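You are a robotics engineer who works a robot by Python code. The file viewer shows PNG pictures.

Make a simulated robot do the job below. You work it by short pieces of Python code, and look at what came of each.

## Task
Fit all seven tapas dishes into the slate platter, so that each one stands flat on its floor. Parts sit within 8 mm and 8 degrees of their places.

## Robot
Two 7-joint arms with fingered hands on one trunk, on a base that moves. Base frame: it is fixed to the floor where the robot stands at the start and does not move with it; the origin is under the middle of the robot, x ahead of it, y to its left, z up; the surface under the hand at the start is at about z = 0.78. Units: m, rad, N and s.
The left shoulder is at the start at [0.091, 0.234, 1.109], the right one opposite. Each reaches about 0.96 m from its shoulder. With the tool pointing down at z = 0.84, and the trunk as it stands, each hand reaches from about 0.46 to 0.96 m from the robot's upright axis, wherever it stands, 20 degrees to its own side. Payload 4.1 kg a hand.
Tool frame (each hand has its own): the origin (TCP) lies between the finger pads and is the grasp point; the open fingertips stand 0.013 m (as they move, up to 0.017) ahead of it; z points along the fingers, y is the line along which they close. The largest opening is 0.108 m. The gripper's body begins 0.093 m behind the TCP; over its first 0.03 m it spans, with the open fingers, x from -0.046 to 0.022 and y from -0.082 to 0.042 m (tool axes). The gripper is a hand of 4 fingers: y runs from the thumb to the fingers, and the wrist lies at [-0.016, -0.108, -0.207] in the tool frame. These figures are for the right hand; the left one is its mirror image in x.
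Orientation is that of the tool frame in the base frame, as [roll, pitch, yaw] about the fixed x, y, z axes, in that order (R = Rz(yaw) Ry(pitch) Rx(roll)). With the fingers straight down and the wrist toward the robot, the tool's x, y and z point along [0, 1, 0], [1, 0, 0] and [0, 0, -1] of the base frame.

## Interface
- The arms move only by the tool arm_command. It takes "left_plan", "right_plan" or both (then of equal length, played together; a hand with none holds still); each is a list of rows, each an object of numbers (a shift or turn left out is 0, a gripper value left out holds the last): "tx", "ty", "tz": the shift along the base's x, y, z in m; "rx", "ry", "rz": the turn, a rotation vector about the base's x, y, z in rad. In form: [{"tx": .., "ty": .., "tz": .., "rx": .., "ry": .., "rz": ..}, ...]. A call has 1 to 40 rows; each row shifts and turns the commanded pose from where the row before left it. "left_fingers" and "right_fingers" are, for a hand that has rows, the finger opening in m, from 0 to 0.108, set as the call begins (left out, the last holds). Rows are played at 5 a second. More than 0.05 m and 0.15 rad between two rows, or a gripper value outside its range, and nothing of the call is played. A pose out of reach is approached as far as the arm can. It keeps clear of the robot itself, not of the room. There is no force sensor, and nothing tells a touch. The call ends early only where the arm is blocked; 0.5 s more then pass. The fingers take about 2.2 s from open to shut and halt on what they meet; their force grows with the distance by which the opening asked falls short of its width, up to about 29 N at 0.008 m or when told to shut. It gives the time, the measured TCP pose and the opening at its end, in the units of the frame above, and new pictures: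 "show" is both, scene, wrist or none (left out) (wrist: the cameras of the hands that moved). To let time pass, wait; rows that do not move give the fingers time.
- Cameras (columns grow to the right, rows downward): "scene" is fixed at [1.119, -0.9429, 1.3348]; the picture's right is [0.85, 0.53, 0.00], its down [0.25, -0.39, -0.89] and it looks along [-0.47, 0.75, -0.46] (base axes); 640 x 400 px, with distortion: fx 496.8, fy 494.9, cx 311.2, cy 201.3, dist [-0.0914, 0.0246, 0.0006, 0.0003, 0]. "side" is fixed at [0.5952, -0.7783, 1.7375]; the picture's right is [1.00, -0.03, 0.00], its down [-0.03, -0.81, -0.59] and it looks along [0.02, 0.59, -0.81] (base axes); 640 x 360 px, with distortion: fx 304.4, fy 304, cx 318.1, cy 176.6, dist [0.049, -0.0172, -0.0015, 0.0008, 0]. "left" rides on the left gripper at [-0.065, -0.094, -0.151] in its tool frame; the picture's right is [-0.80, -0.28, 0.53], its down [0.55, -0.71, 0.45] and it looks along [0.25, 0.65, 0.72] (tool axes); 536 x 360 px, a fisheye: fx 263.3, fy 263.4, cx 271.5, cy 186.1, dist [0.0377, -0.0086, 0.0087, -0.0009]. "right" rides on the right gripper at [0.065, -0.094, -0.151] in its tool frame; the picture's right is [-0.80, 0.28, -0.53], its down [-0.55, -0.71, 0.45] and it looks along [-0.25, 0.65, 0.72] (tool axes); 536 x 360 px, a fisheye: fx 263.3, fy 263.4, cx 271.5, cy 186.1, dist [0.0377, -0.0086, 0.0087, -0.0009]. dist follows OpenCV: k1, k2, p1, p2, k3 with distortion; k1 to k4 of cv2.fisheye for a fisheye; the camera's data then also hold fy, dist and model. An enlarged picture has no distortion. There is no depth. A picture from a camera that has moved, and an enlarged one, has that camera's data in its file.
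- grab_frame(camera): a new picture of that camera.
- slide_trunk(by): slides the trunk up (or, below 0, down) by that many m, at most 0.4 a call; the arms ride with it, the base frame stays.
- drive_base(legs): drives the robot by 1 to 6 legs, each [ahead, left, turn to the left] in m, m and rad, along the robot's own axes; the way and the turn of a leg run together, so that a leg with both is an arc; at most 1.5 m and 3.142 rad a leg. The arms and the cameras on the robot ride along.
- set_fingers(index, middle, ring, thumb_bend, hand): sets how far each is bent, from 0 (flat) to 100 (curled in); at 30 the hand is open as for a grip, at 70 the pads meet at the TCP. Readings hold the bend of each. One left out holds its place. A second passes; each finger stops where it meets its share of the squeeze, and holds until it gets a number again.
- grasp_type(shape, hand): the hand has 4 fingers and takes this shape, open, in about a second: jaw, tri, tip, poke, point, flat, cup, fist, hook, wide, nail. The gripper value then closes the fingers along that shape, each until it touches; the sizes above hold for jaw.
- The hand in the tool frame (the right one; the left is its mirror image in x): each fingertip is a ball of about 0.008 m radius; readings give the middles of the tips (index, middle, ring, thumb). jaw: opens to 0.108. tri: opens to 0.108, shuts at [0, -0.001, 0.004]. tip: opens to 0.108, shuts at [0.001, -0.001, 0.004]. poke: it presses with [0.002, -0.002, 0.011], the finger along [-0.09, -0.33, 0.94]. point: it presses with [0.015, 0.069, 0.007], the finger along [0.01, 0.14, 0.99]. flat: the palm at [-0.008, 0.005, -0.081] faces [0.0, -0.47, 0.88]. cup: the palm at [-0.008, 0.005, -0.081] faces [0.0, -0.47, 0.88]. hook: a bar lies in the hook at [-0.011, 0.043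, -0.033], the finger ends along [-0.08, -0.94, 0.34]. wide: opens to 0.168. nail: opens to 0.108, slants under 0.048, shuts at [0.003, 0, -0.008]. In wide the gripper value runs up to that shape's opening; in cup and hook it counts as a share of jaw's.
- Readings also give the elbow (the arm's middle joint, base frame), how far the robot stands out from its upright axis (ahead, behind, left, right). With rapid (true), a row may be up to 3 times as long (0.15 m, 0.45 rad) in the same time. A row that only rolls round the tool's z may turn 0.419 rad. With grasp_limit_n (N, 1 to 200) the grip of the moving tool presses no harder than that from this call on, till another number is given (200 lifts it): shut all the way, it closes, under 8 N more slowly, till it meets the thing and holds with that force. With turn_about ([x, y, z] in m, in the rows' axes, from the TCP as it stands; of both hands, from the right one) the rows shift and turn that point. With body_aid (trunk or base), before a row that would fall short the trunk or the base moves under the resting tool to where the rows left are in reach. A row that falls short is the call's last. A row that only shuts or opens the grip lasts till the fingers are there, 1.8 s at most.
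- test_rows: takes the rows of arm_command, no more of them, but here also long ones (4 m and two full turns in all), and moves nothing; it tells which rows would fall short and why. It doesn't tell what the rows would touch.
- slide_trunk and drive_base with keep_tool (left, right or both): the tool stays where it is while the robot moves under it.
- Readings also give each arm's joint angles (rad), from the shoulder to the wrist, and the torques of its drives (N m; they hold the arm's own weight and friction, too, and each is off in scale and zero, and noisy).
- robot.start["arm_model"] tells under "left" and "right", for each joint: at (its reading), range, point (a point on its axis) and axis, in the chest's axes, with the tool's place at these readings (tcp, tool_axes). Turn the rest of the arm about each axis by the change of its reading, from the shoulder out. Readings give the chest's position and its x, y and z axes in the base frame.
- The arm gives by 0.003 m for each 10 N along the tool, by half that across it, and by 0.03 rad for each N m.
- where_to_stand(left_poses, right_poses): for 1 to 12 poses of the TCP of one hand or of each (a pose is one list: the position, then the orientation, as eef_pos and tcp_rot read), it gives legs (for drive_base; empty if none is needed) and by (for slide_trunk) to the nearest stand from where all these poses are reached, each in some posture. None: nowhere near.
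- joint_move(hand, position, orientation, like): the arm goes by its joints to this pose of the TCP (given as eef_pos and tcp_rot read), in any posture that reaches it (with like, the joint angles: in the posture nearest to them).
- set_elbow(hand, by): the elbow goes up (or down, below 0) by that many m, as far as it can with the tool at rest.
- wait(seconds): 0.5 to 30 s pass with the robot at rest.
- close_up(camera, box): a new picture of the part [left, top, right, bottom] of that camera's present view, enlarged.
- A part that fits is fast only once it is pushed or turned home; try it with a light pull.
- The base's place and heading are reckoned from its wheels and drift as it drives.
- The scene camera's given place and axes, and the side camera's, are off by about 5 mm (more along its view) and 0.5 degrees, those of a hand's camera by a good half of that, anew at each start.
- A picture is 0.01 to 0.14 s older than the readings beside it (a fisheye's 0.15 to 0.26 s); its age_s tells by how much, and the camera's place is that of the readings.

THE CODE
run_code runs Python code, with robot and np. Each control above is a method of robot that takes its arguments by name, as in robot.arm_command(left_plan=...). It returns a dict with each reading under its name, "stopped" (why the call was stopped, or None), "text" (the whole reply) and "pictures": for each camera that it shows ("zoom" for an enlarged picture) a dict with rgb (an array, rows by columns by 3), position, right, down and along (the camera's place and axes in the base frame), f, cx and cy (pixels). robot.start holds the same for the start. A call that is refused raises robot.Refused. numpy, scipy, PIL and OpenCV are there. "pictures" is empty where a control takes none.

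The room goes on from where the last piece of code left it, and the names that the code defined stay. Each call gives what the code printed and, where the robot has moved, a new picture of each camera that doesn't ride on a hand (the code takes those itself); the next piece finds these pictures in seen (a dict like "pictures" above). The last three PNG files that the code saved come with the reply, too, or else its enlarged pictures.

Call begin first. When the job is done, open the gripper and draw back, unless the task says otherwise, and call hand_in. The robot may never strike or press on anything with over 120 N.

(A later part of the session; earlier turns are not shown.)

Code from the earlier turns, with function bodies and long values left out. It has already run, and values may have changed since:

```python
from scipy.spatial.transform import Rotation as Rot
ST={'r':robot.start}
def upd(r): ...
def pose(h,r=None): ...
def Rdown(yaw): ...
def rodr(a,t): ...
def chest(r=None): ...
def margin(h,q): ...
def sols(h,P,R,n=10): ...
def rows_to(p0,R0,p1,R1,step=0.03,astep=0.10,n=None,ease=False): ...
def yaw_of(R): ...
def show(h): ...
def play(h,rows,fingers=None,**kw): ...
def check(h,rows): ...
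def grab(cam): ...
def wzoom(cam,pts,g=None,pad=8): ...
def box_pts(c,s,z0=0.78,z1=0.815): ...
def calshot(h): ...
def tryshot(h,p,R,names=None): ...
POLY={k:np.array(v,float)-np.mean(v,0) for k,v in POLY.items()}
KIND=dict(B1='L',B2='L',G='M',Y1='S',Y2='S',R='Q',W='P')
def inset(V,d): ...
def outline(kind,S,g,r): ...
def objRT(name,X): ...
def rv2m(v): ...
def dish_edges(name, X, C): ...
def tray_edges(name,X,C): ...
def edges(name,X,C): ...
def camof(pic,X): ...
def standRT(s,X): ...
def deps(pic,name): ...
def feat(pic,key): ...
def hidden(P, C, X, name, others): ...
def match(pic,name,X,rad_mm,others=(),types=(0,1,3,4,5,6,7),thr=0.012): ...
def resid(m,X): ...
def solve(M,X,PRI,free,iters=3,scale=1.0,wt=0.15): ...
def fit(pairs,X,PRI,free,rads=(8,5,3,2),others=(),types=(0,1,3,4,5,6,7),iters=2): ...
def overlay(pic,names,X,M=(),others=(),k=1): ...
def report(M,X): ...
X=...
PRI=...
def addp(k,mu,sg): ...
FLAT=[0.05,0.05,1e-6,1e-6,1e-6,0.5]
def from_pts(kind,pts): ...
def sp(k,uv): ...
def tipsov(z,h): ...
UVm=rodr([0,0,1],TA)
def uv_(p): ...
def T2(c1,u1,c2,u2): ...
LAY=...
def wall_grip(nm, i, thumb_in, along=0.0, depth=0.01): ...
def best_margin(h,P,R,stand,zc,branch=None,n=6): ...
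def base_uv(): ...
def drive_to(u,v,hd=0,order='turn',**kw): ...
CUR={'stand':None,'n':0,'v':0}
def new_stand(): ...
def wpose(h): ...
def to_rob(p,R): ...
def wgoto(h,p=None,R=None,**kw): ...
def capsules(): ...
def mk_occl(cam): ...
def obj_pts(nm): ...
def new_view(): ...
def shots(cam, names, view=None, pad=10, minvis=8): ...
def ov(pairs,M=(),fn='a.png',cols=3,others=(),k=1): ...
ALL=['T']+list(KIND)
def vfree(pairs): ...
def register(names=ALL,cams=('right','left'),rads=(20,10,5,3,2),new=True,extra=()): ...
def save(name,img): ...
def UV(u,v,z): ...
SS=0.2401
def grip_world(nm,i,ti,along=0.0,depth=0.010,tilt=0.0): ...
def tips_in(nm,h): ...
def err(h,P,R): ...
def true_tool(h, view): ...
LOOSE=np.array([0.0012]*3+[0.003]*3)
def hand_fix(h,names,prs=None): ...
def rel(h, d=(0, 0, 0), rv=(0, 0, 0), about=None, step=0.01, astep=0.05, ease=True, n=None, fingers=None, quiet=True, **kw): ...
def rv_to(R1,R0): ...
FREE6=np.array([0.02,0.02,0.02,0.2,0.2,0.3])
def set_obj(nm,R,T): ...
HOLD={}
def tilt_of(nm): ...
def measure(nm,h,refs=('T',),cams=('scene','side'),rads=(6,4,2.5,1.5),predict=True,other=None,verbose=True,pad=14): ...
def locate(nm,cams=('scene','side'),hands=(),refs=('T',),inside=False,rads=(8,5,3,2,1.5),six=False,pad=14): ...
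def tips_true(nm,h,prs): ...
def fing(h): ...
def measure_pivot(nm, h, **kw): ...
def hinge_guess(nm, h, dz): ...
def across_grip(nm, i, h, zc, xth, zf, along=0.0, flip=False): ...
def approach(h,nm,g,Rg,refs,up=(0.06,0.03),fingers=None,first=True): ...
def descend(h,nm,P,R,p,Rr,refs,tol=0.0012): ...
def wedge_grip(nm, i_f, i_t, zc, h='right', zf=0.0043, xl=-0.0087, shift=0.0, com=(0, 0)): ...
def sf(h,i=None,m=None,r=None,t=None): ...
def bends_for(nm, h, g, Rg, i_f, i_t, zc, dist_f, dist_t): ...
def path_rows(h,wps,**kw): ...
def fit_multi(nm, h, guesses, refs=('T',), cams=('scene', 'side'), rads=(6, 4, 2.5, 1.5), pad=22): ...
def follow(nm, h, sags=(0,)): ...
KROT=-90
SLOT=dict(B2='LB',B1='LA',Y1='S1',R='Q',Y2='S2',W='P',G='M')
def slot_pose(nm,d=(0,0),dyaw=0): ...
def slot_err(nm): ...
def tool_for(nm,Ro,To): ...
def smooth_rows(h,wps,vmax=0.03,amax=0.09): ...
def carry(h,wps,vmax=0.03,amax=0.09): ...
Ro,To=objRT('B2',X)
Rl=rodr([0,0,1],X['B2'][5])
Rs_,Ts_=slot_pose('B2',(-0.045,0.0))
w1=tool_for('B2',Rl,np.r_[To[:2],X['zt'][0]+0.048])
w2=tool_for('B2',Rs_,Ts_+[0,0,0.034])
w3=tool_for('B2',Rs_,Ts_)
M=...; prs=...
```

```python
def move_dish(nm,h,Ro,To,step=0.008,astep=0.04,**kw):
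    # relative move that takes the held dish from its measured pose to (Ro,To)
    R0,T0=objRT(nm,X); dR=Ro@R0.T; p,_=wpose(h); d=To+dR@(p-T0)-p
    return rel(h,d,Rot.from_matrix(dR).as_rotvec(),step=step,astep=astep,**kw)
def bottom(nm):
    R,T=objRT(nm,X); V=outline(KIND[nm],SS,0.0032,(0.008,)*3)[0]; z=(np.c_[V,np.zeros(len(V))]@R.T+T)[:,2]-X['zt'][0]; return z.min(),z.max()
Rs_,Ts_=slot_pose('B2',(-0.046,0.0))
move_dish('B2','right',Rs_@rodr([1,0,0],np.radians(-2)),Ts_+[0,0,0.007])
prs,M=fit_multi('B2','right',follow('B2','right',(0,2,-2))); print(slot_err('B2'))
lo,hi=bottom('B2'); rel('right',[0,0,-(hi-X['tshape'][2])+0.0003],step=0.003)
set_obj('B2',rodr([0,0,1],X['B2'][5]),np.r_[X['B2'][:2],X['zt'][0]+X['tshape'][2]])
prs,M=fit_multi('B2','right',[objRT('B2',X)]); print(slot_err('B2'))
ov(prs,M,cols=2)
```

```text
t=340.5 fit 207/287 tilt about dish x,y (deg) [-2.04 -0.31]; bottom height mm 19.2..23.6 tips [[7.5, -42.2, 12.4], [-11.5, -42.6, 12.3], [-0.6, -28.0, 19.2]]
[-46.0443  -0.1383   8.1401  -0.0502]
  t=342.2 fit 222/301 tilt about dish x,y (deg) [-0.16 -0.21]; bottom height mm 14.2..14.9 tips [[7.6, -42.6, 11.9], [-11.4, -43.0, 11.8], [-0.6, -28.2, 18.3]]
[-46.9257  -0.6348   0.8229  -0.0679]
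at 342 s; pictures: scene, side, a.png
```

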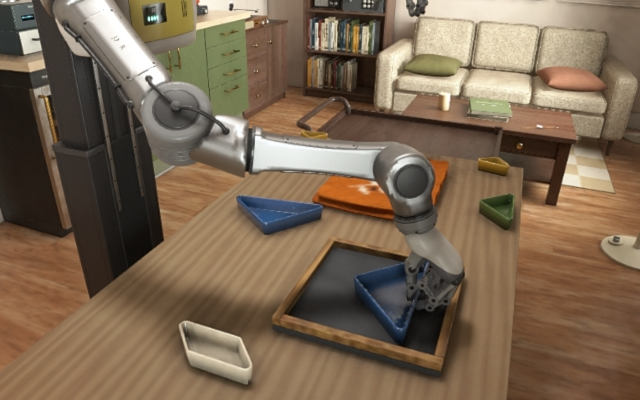

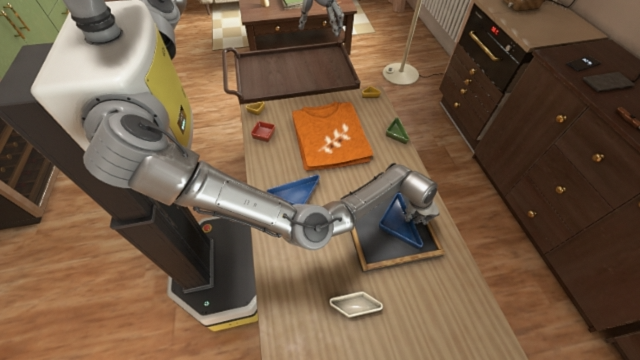

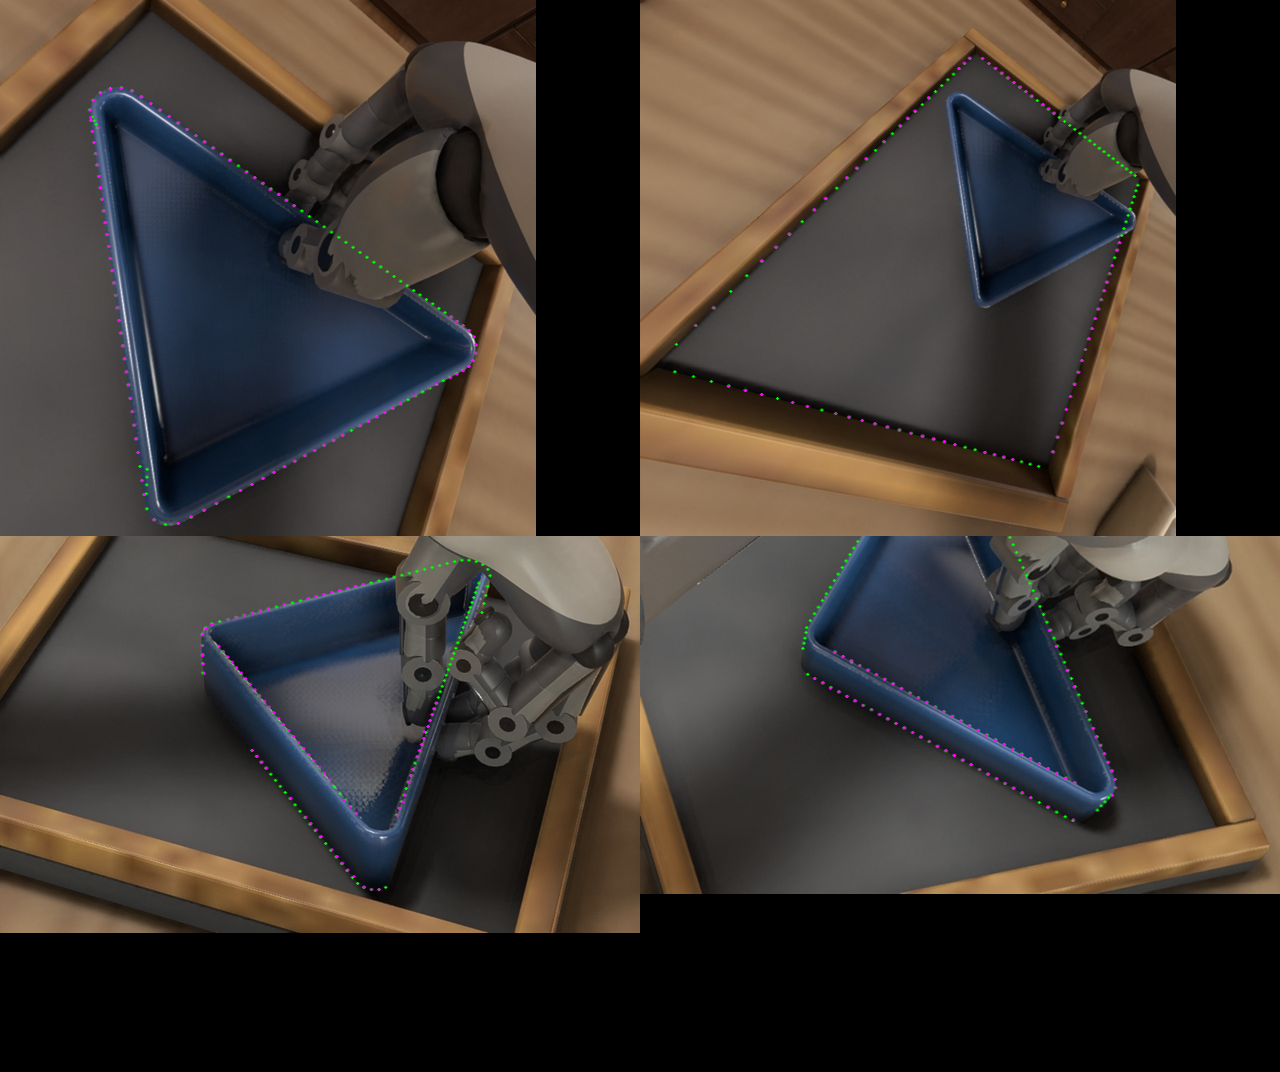

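```python
rel('right',[0,0,-0.0007],n=1,ease=False)
play('right',[{}]*2,fingers=0.016); upd(robot.wait(seconds=0.5)); fing('right')
prs,M=locate('B2',hands=['right'],inside=True,rads=(5,3,2,1.5)); print(slot_err('B2'))
def pinch_pose(nm,i,thumb_in,zc,tilt,along=0.0):
    # zc = mean height of the ball centres over the dish's bottom
    V,N=inset(POLY[KIND[nm]]*SS/4,0.0012+0.002*(1-zc/0.031)+0.002); n=N[i]; t=np.array([-n[1],n[0]])
    a=np.degrees(np.arctan2(n[1],n[0]))+(0 if thumb_in else 180); Rg=Rdown(a)@rodr([1,0,0],np.radians(tilt))
    return np.r_[n*(n@V[i])+t*along,zc]-Rg@np.array([0,-0.001,0.0035]),Rg
def tool_now(h,prs): return true_tool(h,[p for p,_ in prs if p['cam']==h][0]['view'])
def tips_w(nm,h,prs):
    pt,Rt=tool_now(h,prs); Ro,To=objRT(nm,X); return np.round((np.array(ST['r'][h+'_fingertips'])@Rt.T+pt-To)@Ro*1000,1)
g,Rg=pinch_pose('B2',0,True,0.0255,-4); Ro,To=objRT('B2',X); P,R=Ro@g+To,Ro@Rg
p,Rr=tool_now('right',prs)
rel('right',[0,0,0.008],step=0.004)
rel('right',P-p-[0,0,0.008],rv_to(R,Rr),step=0.004,astep=0.08)
prs,M=locate('B2',hands=['right'],inside=True,rads=(5,3,2,1.5)); print(slot_err('B2'),tips_w('B2','right',prs).tolist()); show('right')
ov(prs,M,cols=2)
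```

```text
open 0.0165 d_idx 31.4 d_mid 32.9 [[0.0099, 0.0146, 0.0039], [-0.01, 0.0161, 0.0039], [0.0001, -0.0168, 0.0028]] [65.0, 64.0, 95.0, 64.0]
  B2 [ 887.6073 -294.6675   13.6348    0.        0.     1744.9929] [('scene', 'B2', '80/111', 0.4), ('side', 'B2', '73/89', 0.12), ('right', 'B2', '90/105', 0.07), ('right', 'T', '71/93', 0.2)] sd [0.1389 0.1601 0.001  0.001  0.001  1.6541]
[-46.9817  -1.0708   0.       0.0167]
  B2 [ 887.7543 -294.7105   13.6348    0.        0.     1746.0003] [('scene', 'B2', '76/107', 0.41), ('side', 'B2', '71/91', 0.13), ('right', 'B2', '78/94', 0.13), ('right', 'T', '47/55', 0.27)] sd [0.1677 0.1696 0.001  0.001  0.001  2.0655]
[-46.8445  -1.1386   0.       0.0744] [[11.9, -54.8, 25.8], [-8.2, -54.1, 26.6], [-25.6, -26.6, 88.1], [2.0, -21.2, 25.4]]
right pos [ 0.9248 -0.2947  0.8215] yaw 9.68 zaxis [ 0.0708  0.0161 -0.9974] open 0.0165 q [ 0.57  0.45 -0.67  1.27  0.23 -0.91  0.77] elb [0.5097, -0.5011, 1.0426] t 348.6
at 349 s; pictures: scene, side, a.png
```

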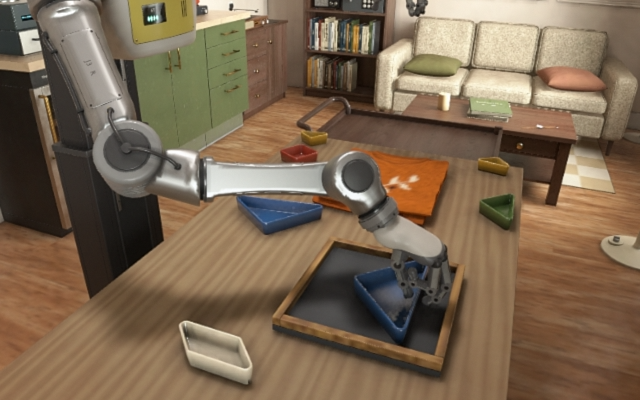

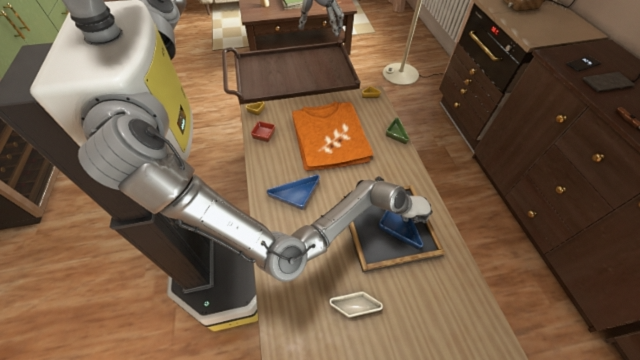

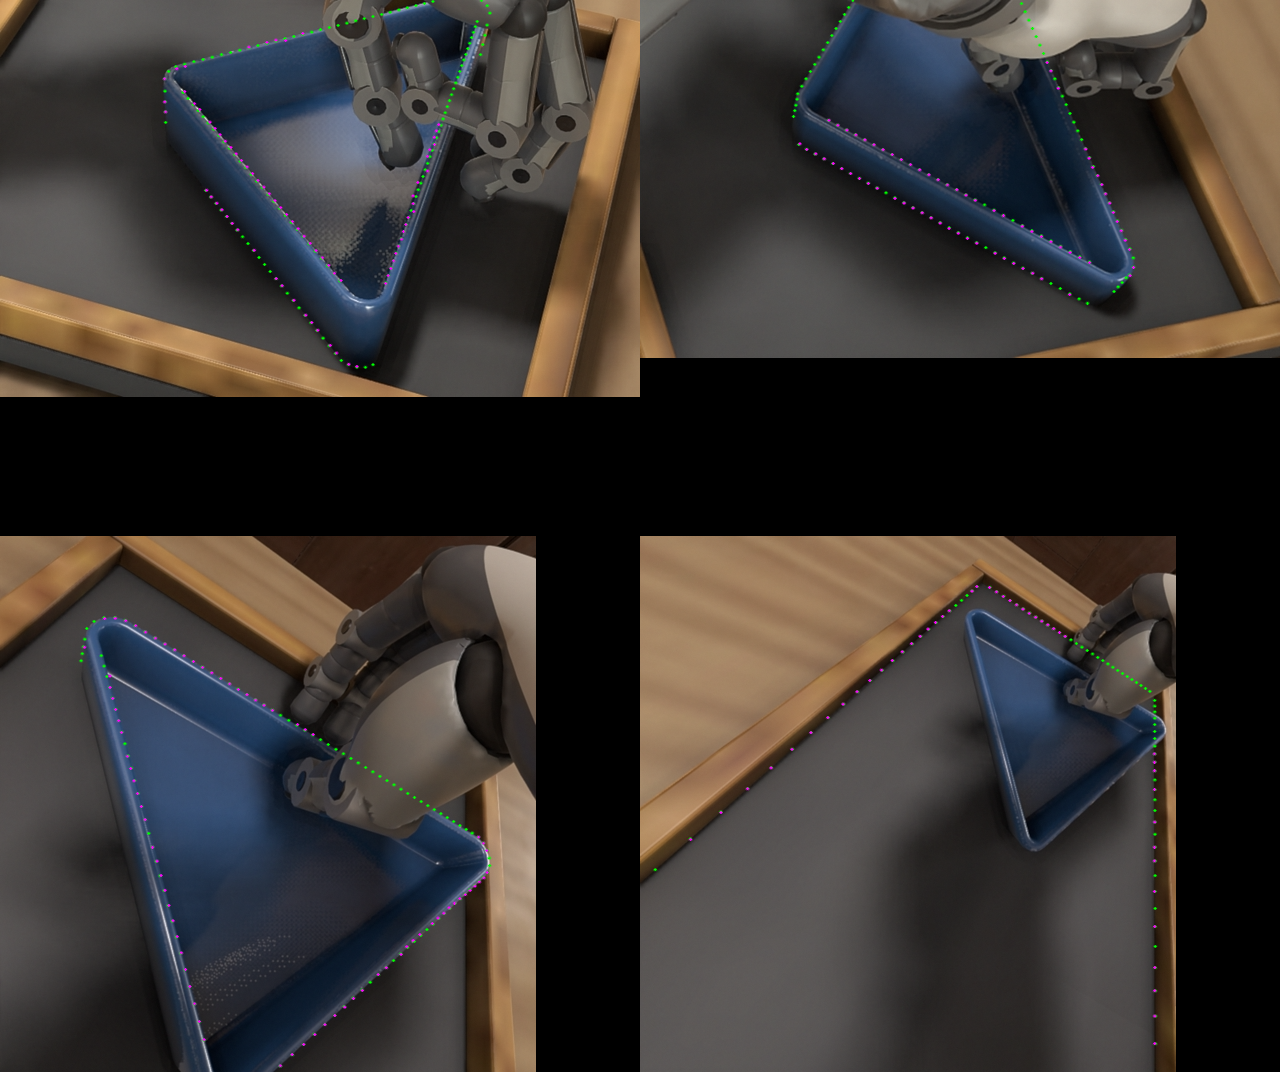

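```python
ZF=0.0142
def locate(nm,cams=('scene','side'),hands=(),refs=('T',),inside=False,rads=(8,5,3,2,1.5),pad=14,quiet=False):
    X[nm][2:5]=[ZF if inside else 0,0,0]; sg=np.array(FLAT); sg[2]=0.0005; PRI[nm]=(X[nm].copy(),sg); prs=[];vs=[]
    for c in cams: prs+=shots(c,[nm],pad=pad)
    for h in hands:
        o=shots(h,[nm]+[r for r in refs if r!=nm],pad=pad)
        if o: PRI[o[0][0]['view']]=(np.zeros(6),LOOSE); vs.append(o[0][0]['view']); prs+=o
    fit(prs,X,PRI,[nm]+vs,rads=rads[:-2],others=ALL)
    M,sd=fit(prs,X,PRI,[nm]+vs,rads=rads[-2:],others=ALL,types=range(8))
    if not quiet: print(' ',nm,'z %.1f'%(X[nm][2]*1000),[(m['pic']['cam'],m['name'],'%d/%d'%(len(m['idx']),m['nvis']),round(float(np.median(np.abs(resid(m,X)/m['ppm']))),2)) for m in M], 'slot',slot_err(nm) if inside else (uv_([*X[nm][:2],0])[:2],np.degrees(X[nm][5])-10))
    HOLD.pop(nm,None); return prs,M
def drag(nm,h,d,dyaw=0,step=0.008,refs=('T',),frac=1.0):
    Rs,Ts=slot_pose(nm,d,dyaw); R0,T0=objRT(nm,X); e=slot_err(nm)
    a=np.radians(dyaw-e[3])*frac; Ts=T0+(Ts-T0)*frac; Ts[2]=T0[2]; Rn=rodr([0,0,1],a)@R0
    move_dish(nm,h,Rn,Ts,step=step); set_obj(nm,Rn,Ts)
    return locate(nm,hands=[h],refs=refs,inside=True,rads=(6,4,2.5,1.5))
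play('right',[{}]*2,fingers=0.0,grasp_limit_n=7); upd(robot.wait(seconds=0.7)); fing('right')
prs,M=locate('B2',hands=['right'],inside=True,rads=(5,3,2,1.5))
prs,M=drag('B2','right',(-0.004,-0.002)); print(tips_w('B2','right',prs).tolist())
ov(prs,M,cols=2)
```

```text
open 0.002 d_idx 16.5 d_mid 15.3 [[0.01, 0.0069, 0.003], [-0.0097, 0.0057, 0.0037], [0.0008, -0.0096, 0.0028]] [70.0, 70.0, 100.0, 69.0]
  B2 z 14.0 [('scene', 'B2', '69/103', 0.33), ('side', 'B2', '70/87', 0.18), ('right', 'B2', '74/91', 0.1), ('right', 'T', '50/56', 0.1)] slot [-46.533   -1.3151   0.4005  -0.0718]
  B2 z 13.8 [('scene', 'B2', '64/101', 0.57), ('side', 'B2', '74/85', 0.12), ('right', 'B2', '78/92', 0.14), ('right', 'T', '34/39', 0.09)] slot [-3.3124 -0.7875  0.178  -3.693 ]
[[8.9, -43.9, 24.3], [-8.9, -43.2, 23.7], [-27.4, -29.2, 98.5], [0.2, -26.6, 24.4]]
at 353 s; pictures: scene, side, a.png
```

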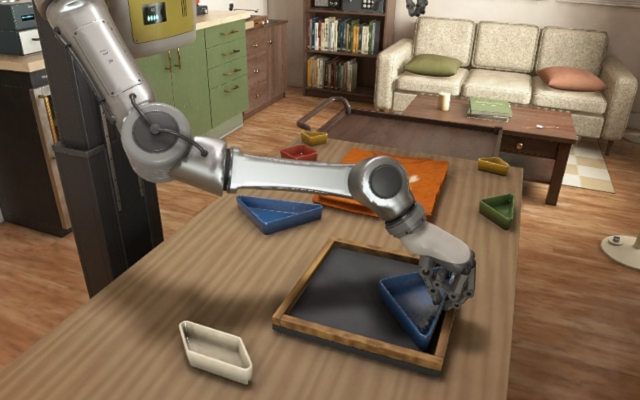

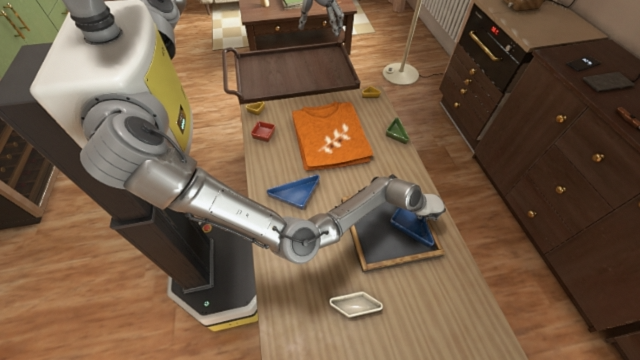

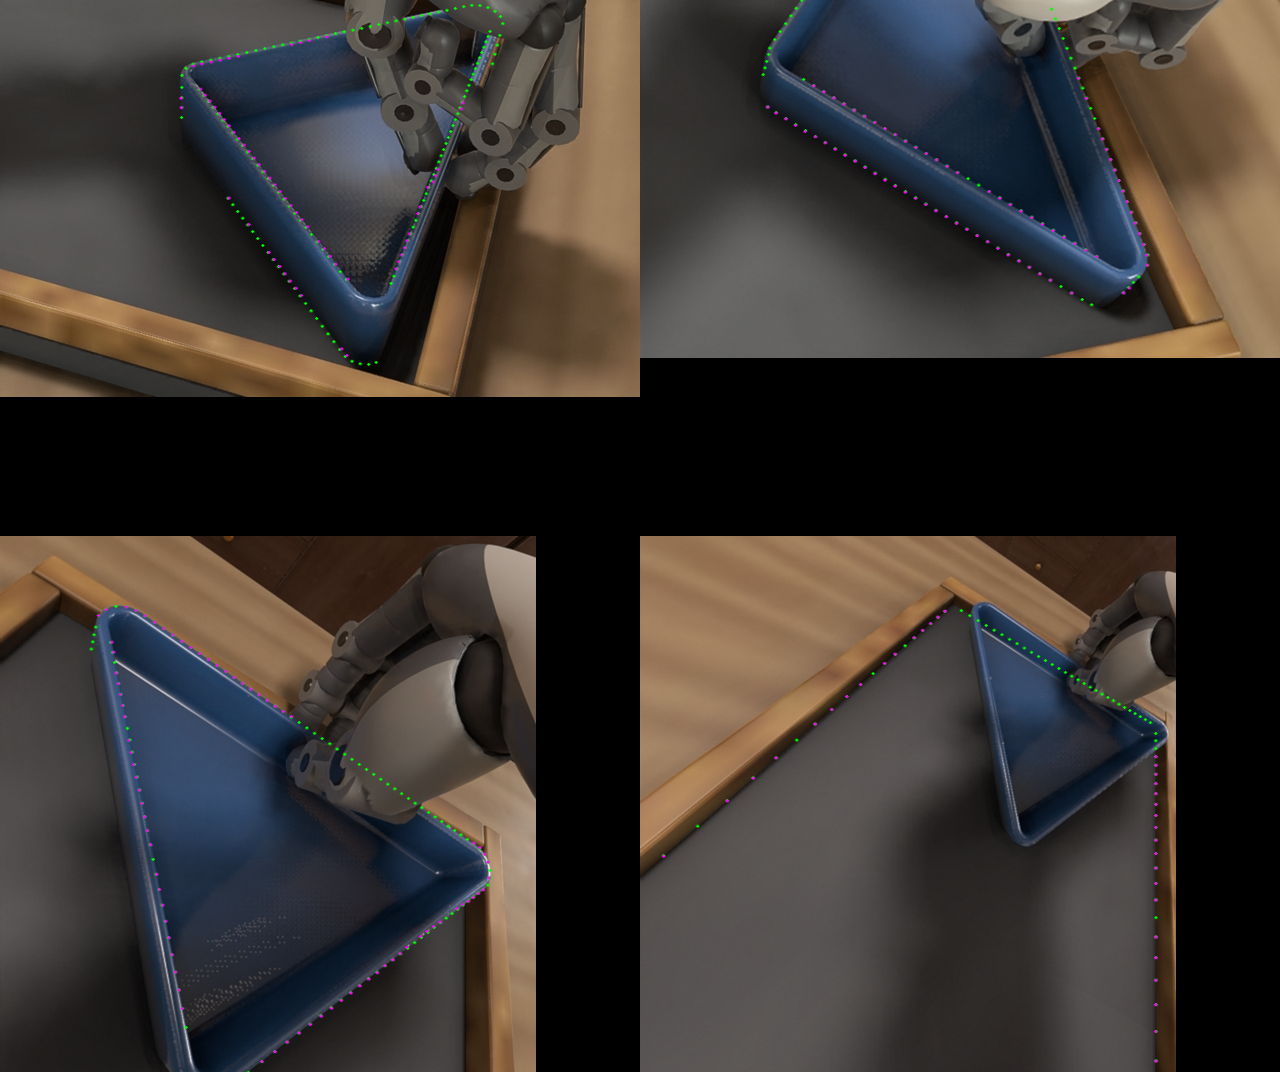

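```python
U=UVm[:,0]; Vv=UVm[:,1]
rel('right',U*0.005-Vv*0.001,[0,0,np.radians(1.5)],step=0.002)
Rs,Ts=slot_pose('B2',(0.002,-0.0015),-0.7); set_obj('B2',Rs,Ts)
prs,M=locate('B2',hands=['right'],inside=True,rads=(6,4,2.5,1.5)); fing('right'); print(tips_w('B2','right',prs).tolist())
```

```text
B2 z 14.1 [('scene', 'B2', '77/108', 0.36), ('side', 'B2', '66/87', 0.12), ('right', 'B2', '74/90', 0.16), ('right', 'T', '30/38', 0.12)] slot [ 1.7805 -3.27    0.504  -0.9323]
  open 0.002 d_idx 16.8 d_mid 16.8 [[0.0103, 0.0066, 0.0041], [-0.0097, 0.0066, 0.0039], [0.0011, -0.0102, 0.0032]] [70.0, 70.0, 100.0, 69.0]
[[12.6, -43.8, 24.2], [-7.4, -44.6, 24.3], [-25.1, -28.0, 98.2], [2.8, -27.4, 23.8]]
at 355 s; pictures: scene, side, 912_zoom.png, 914_zoom.png, 915_zoom.png
```

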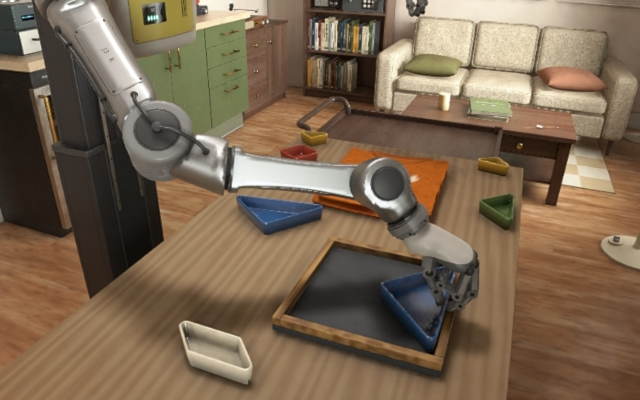

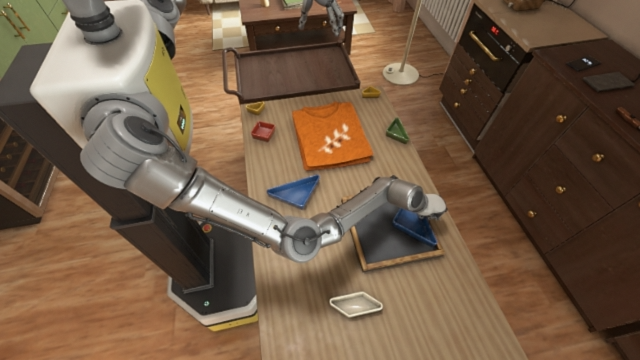

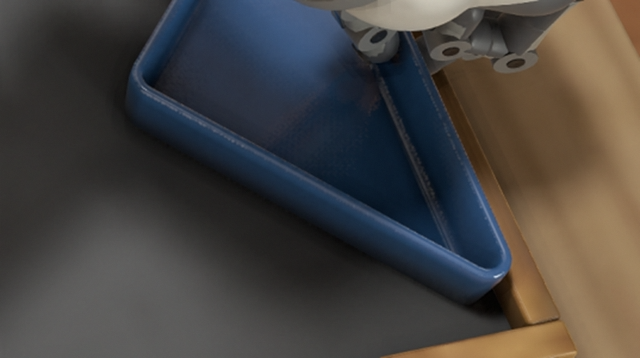

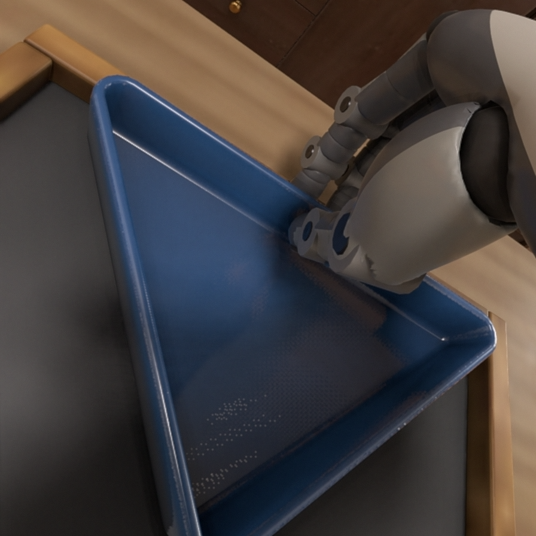

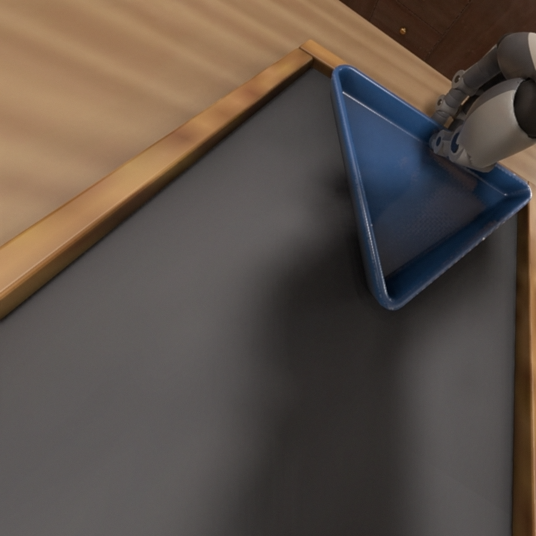

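```python
rel('right',U*0.0012+Vv*0.0016,[0,0,np.radians(0.6)],n=2,ease=False)
play('right',[{}]*2,fingers=0.016); upd(robot.wait(seconds=0.5))
rel('right',[0,0,0.06],step=0.012)
wgoto('right',UV(0.70,-0.50,0.95),Rdown(30))
def tray_check(hands=('right',),names=()):
    PRI['T']=(X['T'].copy(),np.array(FLAT)); prs=[]; vs=[]; old=X['T'].copy()
    for nm in names:
        sg=np.array(FLAT); sg[2]=0.0005; X[nm][2:5]=[ZF,0,0]; PRI[nm]=(X[nm].copy(),sg)
    for c in ('scene','side'): prs+=shots(c,['T']+list(names))
    for h in hands:
        o=shots(h,['T']+list(names))
        if o: PRI[o[0][0]['view']]=(np.zeros(6),LOOSE); vs.append(o[0][0]['view']); prs+=o
    fr=['T']+list(names)+vs
    fit(prs,X,PRI,fr,rads=(4,2.5),others=ALL); M,sd=fit(prs,X,PRI,fr,rads=(2,1.5),others=ALL,types=range(8))
    print('platter moved mm,mrad',(X['T']-old)[[0,1,5]]*1000)
    for nm in names: print(' ',nm,slot_err(nm),[(m['pic']['cam'],'%d/%d'%(len(m['idx']),m['nvis']),round(float(np.median(np.abs(resid(m,X)/m['ppm']))),2)) for m in M if m['name']==nm])
    return prs,M
prs,M=tray_check(('right','left'),['B2'])
# reach for the second big dish, held by the leg that will face left and toward the robot
g,Rg=pinch_pose('B1',2,True,0.016,17); Ro,To=objRT('B1',X); P,R=Ro@g+To,Ro@Rg
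Rs,Ts=slot_pose('B1',(-0.008,0.005)); P1,R1=Rs@g+Ts,Rs@Rg
print(uv_(P),yaw_of(R)-10,uv_(P1),yaw_of(R1)-10, base_uv())
for st in [(0.10,-0.22,0),(0.05,-0.22,0),(0.10,-0.10,0)]:
  for zc in [1.2,1.32]:
    print(st,zc,'pick',best_margin('right',P,R,st,zc,n=8),'   place',best_margin('right',P1,R1,st,zc,n=8))
```

```text
right pos [ 0.7753 -0.3796  0.9498] yaw 30.09 zaxis [ 0.0034 -0.0027 -1.    ] open 0.0181 q [ 0.35  0.94 -0.58  2.08  0.66 -1.14  0.55] elb [0.4394, -0.6829, 1.1103] t 361.6
platter moved mm,mrad [-0.025   0.2952  0.5401]
  B2 [ 2.0352 -1.8156  0.2187 -0.2069] [('scene', '129/199', 0.23), ('side', '96/130', 0.24), ('right', '70/85', 0.09), ('left', '121/157', 0.15)]
[ 0.5427 -0.2763  0.7986] -36.25796079059447 [ 0.7435 -0.4795  0.8122] 134.9949805681148 [ 0.1015 -0.217  -0.2024]
(0.1, -0.22, 0) 1.2 pick 0.59 [ 1.5  0.6 -1.8  1.9 -2.   1.3 -0.7]    place 0.68 [ 1.2  0.9 -1.3  1.4  1.8 -1.3 -1.6] | 0.73 [ 1.2  0.8 -1.6  1.  -1.1  1.3  1.1]
(0.1, -0.22, 0) 1.32 pick 0.21 [ 0.5  0.4 -1.2  1.9  0.3 -1.8  2. ] | 0.65 [ 1.3  0.5 -1.9  1.7 -2.2  1.2 -0.7]    place 0.74 [ 1.   0.7 -1.3  1.2  1.7 -1.3 -1.8] | 0.20 [ 1.3 -0.2  2.   1.2  1.8  1.5 -0.1] | 0.70 [ 1.1  0.7 -1.6  0.7 -1.1  1.2  0.9]
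(0.05, -0.22, 0) 1.2 pick 0.27 [ 1.   0.6 -1.4  2.1  0.8 -1.7  2.3]    place 0.60 [ 1.2  0.7 -1.3  1.1  1.8 -1.4 -1.8] | 0.26 [ 1.4 -0.1  1.9  1.1  1.7  1.7 -0. ] | 0.63 [ 1.3  0.7 -1.6  0.7 -1.   1.4  0.9]
(0.05, -0.22, 0) 1.32 pick 0.34 [ 0.7  0.5 -1.3  1.8  0.4 -1.7  2.1]    place 0.38 [ 1.2 -0.   1.9  0.8  1.9  1.5  0.2]
(0.1, -0.1, 0) 1.2 pick 0.08 [ 0.1 -0.3 -0.2  2.1 -0.6 -1.9  0.5] | 0.43 [ 1.3  0.9 -1.7  2.1 -2.2  1.3 -0.9]    place 0.62 [ 1.1  1.  -1.3  1.3  1.8 -1.4 -1.9] | 0.32 [ 1.4 -0.   2.   1.3  1.7  1.7 -0.3] | 0.66 [ 1.2  1.  -1.6  0.9 -1.   1.3  0.8]
(0.1, -0.1, 0) 1.32 pick 0.41 [ 0.5  0.8 -1.3  2.1  0.4 -1.6  2. ] | 0.51 [ 1.1  0.8 -1.8  1.9 -2.4  1.2 -0.9]    place 0.67 [ 0.9  0.8 -1.2  1.   1.7 -1.3 -2. ] | 0.42 [ 1.2  0.   2.   1.   1.8  1.6 -0.2] | 0.55 [ 1.   0.8 -1.6  0.6 -1.   1.3  0.6]
at 362 s; pictures: scene, side, 929_zoom.png, 931_zoom.png, 932_zoom.png
```

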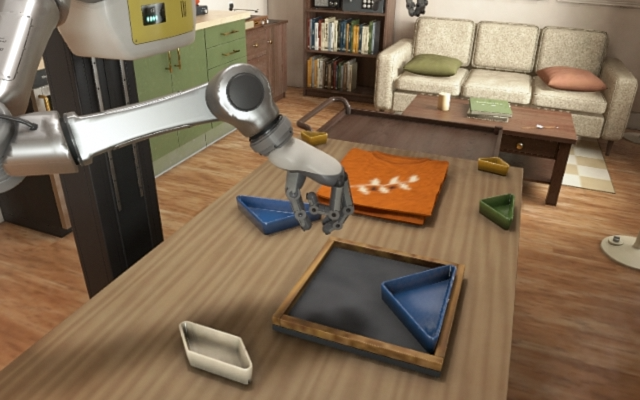

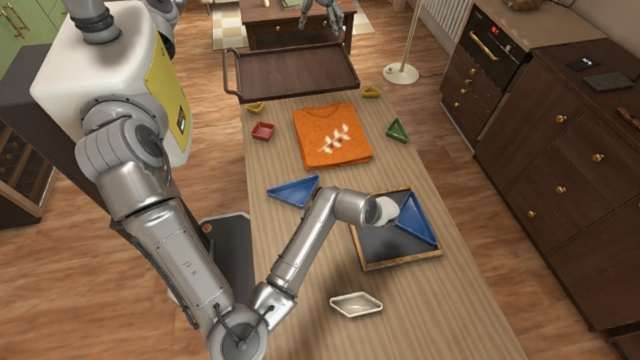

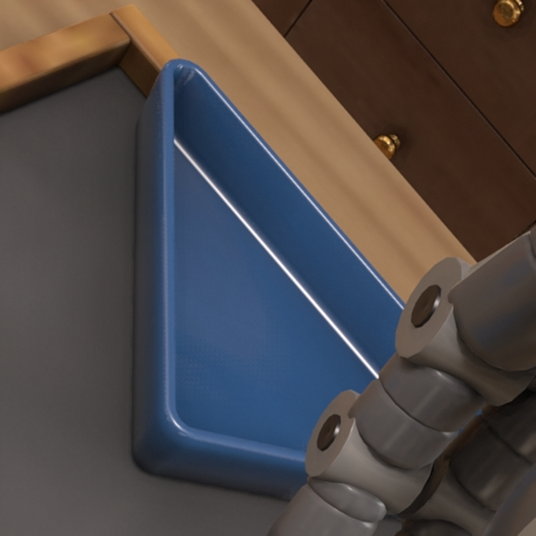

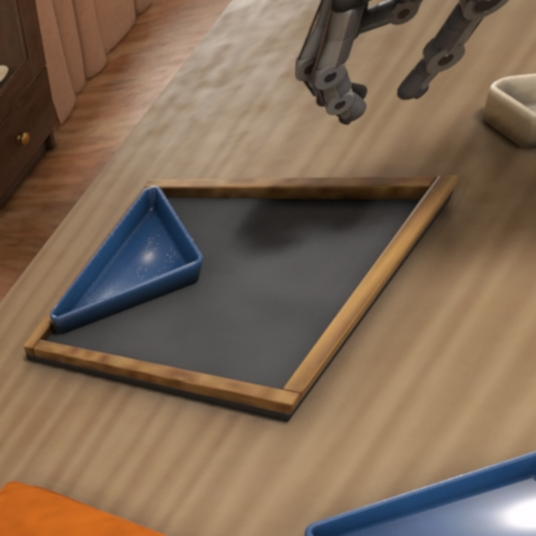

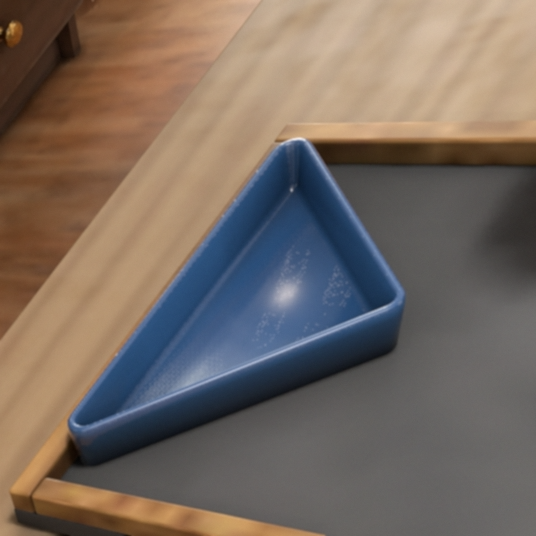

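```python
g,Rg=pinch_pose('B1',2,True,0.0165,16,along=0.0018); Ro,To=objRT('B1',X); P,R=Ro@g+To,Ro@Rg
out=approach('right','B1',g,Rg,['T','B2'],fingers=0.022,up=(0.07,0.032))
if out:
    P,R,p,Rr,prs,M=out; prs,M=descend('right','B1',P,R,p,Rr,['T','B2'],tol=0.002); show('right'); ov(prs,M)
    Rs,Ts=slot_pose('B1',(-0.008,0.005)); P1,R1=Rs@g+Ts,Rs@Rg
    Rm=rodr([0,0,1],np.radians(86))@R; Pm=UV(0.66,-0.38,P[2]+0.06)
    rows=smooth_rows('right',[(P+[0,0,0.06],R),(Pm,Rm),(P1+[0,0,0.047],R1),(P1,R1)],0.04,0.14); print(len(rows),check('right',rows))
```

```text
right pos [ 0.583  -0.1817  0.8677] yaw -26.33 zaxis [-0.2477  0.1238 -0.9609] open 0.0234 q [ 0.46  0.41 -1.11  2.12  0.25 -2.02  1.92] elb [0.4586, -0.4982, 1.0051] t 364.7
  hand fix mm [ 1.8642 -1.174   2.5093] deg [-0.2253 -0.1784 -0.1756] [('B1', 72, 0.27), ('T', 89, 0.19), ('B2', 119, 0.31)]
  hand fix mm [ 1.2508 -0.7579  2.5466] deg [-0.1179 -0.0883  0.107 ] [('B1', 88, 0.11), ('T', 80, 0.09), ('B2', 122, 0.09)]
  left to go [  0.5498   0.4337 -33.7393] [ 0.0069 -0.0028 -0.075 ]
  hand fix mm [-0.1433 -1.6173  1.1618] deg [-0.2237 -0.0767  0.0217] [('B1', 81, 0.09), ('T', 69, 0.15), ('B2', 80, 0.13)]
  off [-1.3755 -0.176  -1.7454] [-0.1112 -0.2418  0.0471]
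  tips [[-56.3, 41.0, 9.4], [-44.6, 55.3, 8.7], [-25.7, 62.2, 77.1], [-23.7, 24.3, 19.8]]
right pos [ 0.5819 -0.1818  0.7964] yaw -26.35 zaxis [-0.2433  0.124  -0.962 ] open 0.0233 q [ 0.41  0.42 -1.19  1.96  0.18 -1.82  1.94] elb [0.4425, -0.5064, 0.9961] t 368.0
34 (True, 'every row is in reach\nright fingertips at the last pose, as now bent (base frame): [[0.794, -0.351, 0.805], [0.804, -0.335, 0.805], [0.82, -0.325, 0.874], [0.829, -0.363, 0.816]]')
at 368 s; pictures: scene, side, a.png
```

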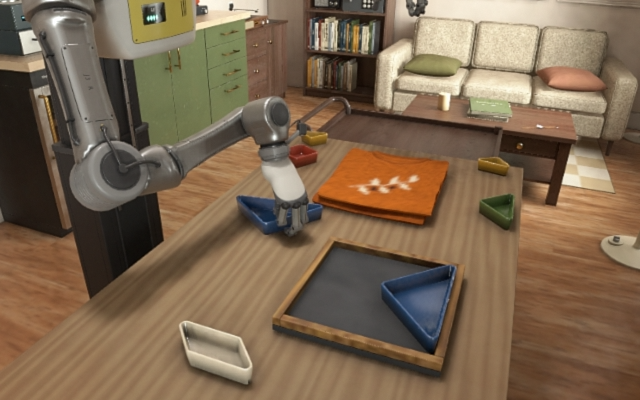

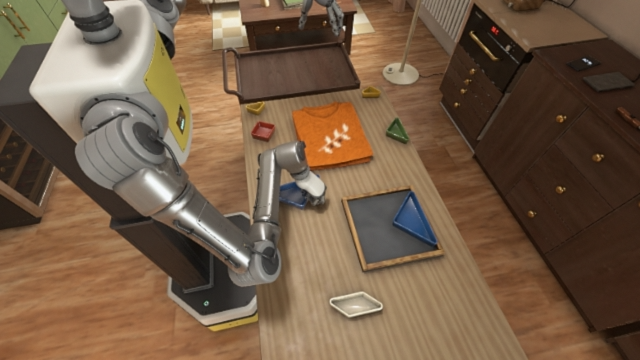

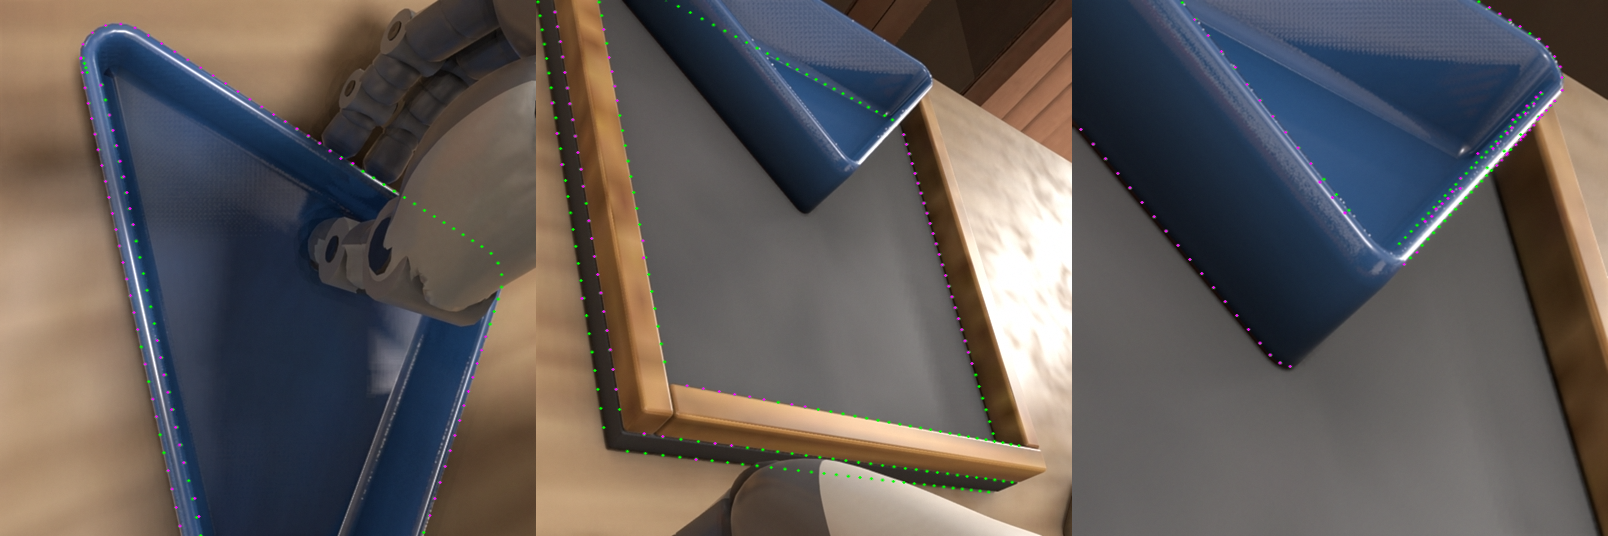

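```python
rel('right',[0,0,0.002],n=1,ease=False)
play('right',[{}]*2,fingers=0.0,grasp_limit_n=20); upd(robot.wait(seconds=1.2)); fing('right')
prs,M=fit_multi('B1','right',[objRT('B1',X)],refs=('T','B2'))
for k in range(3):
    rel('right',[0,0,0.008],step=0.004,ease=False); fing('right')
    prs,M=fit_multi('B1','right',follow('B1','right',(2,4,0)),refs=('T','B2'))
    t=tips_true('B1','right',prs)
    if t[3,2]>25 or CUR['q']<0.4 or bottom('B1')[0]>0.005: break
ov(prs,M,cols=3)
```

```text
open 0.0 d_idx 14.8 d_mid 14.0 [[0.0088, 0.0054, 0.005], [-0.0105, 0.0046, 0.004], [0.0007, -0.0094, 0.0034]] [70.0, 71.0, 100.0, 69.0]
  t=371.4 fit 160/215 tilt about dish x,y (deg) [0.06 0.13]; bottom height mm -0.3..0.2 tips [[-48.1, 33.5, 11.1], [-34.0, 46.7, 12.3], [-32.6, 29.4, 16.7]]
  open 0.0 d_idx 14.9 d_mid 17.4 [[0.0089, 0.0033, 0.0043], [-0.0091, 0.0058, 0.0047], [0.0008, -0.0116, 0.0036]] [70.0, 71.0, 100.0, 69.0]
  t=372.4 fit 151/189 tilt about dish x,y (deg) [3.24 2.54]; bottom height mm -0.6..9.9 tips [[-47.5, 35.1, 13.2], [-36.1, 49.2, 11.9], [-32.1, 30.9, 18.9]]
  open 0.0 d_idx 14.6 d_mid 16.0 [[0.0089, 0.0033, 0.0043], [-0.0112, 0.0047, 0.0041], [0.001, -0.0113, 0.0044]] [70.0, 71.0, 100.0, 69.0]
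  t=373.3 fit 149/190 tilt about dish x,y (deg) [6.06 3.6 ]; bottom height mm 0.2..17.8 tips [[-48.6, 33.0, 12.6], [-35.2, 48.0, 11.6], [-33.4, 29.0, 18.0]]
  open 0.0 d_idx 15.5 d_mid 16.3 [[0.0108, 0.0039, 0.0035], [-0.0098, 0.0047, 0.0042], [0.0003, -0.0116, 0.0034]] [71.0, 71.0, 100.0, 69.0]
  t=374.2 fit 143/172 tilt about dish x,y (deg) [5.65 5.89]; bottom height mm 3.5..24.8 tips [[-51.1, 31.7, 14.7], [-36.6, 46.3, 13.8], [-33.8, 28.9, 21.3]]
at 374 s; pictures: scene, side, a.png
```

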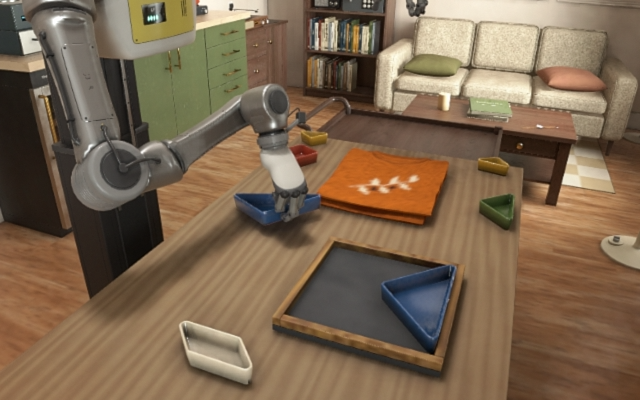

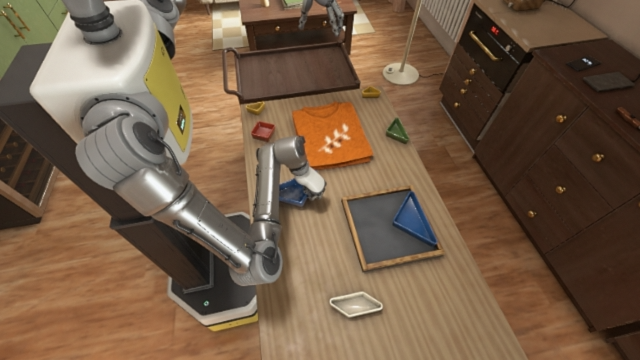

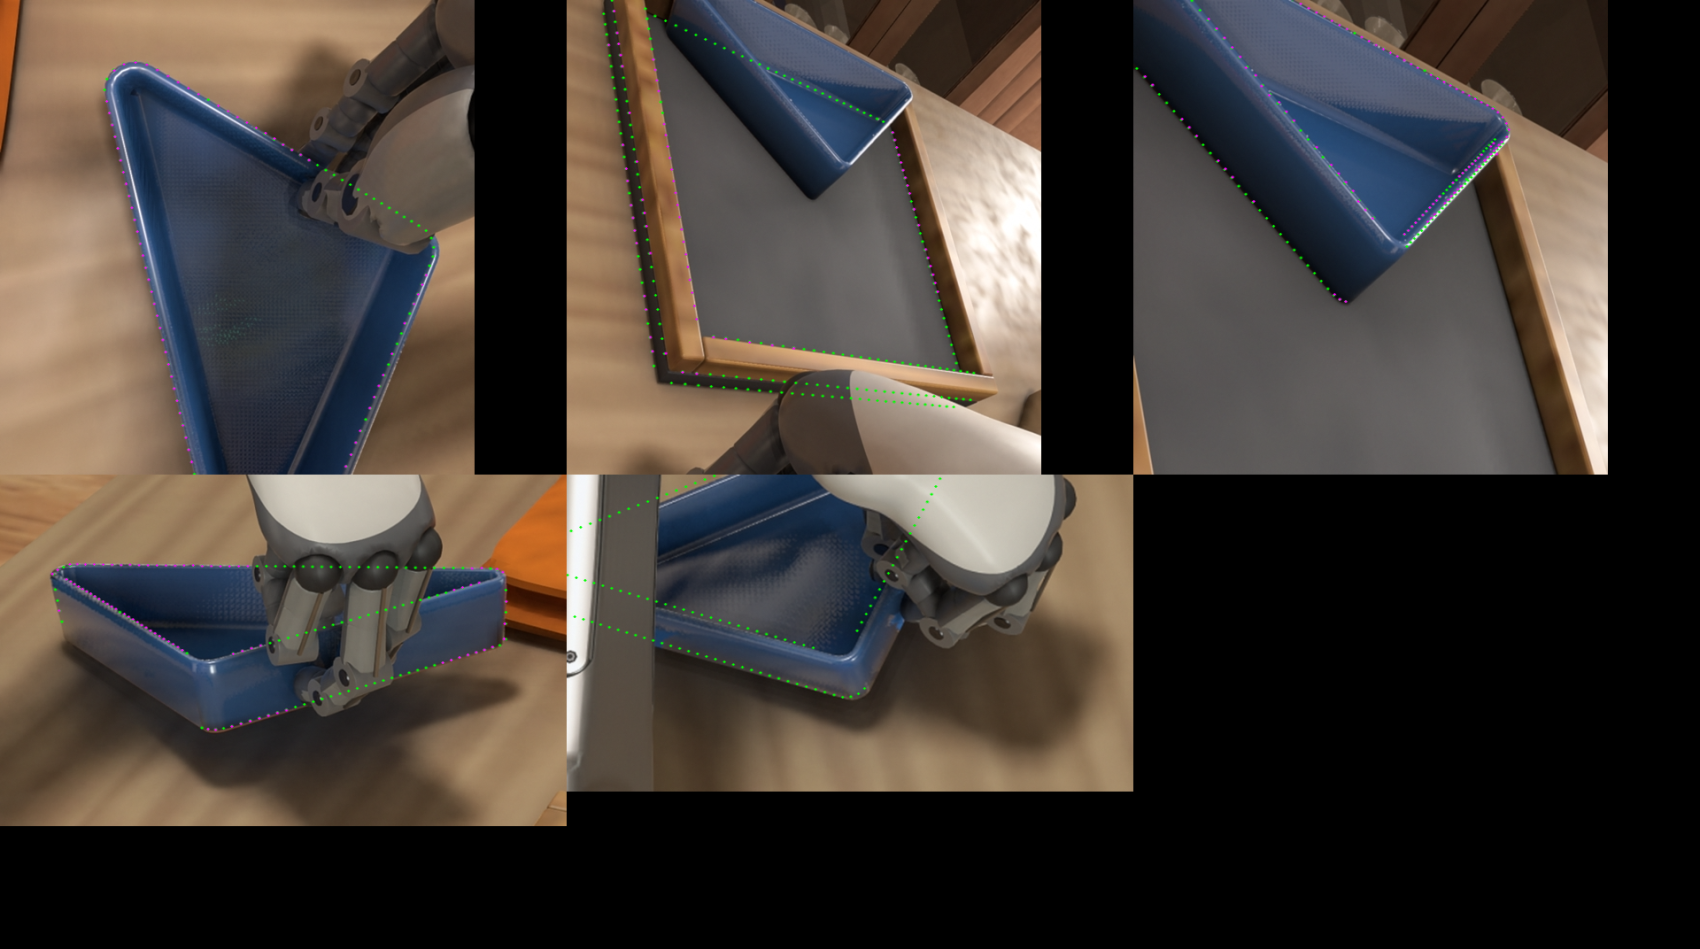

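```python
for k in range(4):
    upd(robot.wait(seconds=2.5)); fing('right')
    prs,M=fit_multi('B1','right',follow('B1','right',(0,2,-2)),refs=('T','B2'))
    t=tips_true('B1','right',prs)
    if t[3,2]>25 or CUR['q']<0.4: break
```

```text
open 0.0 d_idx 13.5 d_mid 16.3 [[0.0108, 0.0019, 0.004], [-0.0098, 0.0047, 0.0042], [0.0003, -0.0116, 0.0034]] [71.0, 70.0, 100.0, 69.0]
  t=376.7 fit 64/217 tilt about dish x,y (deg) [4.33 7.1 ]; bottom height mm 0.4..25.6 tips [[-50.3, 33.9, 15.2], [-35.5, 48.5, 14.8], [-34.8, 30.6, 21.7]]
at 377 s; pictures: scene, side, 987_zoom.png, 988_zoom.png, 989_zoom.png
```

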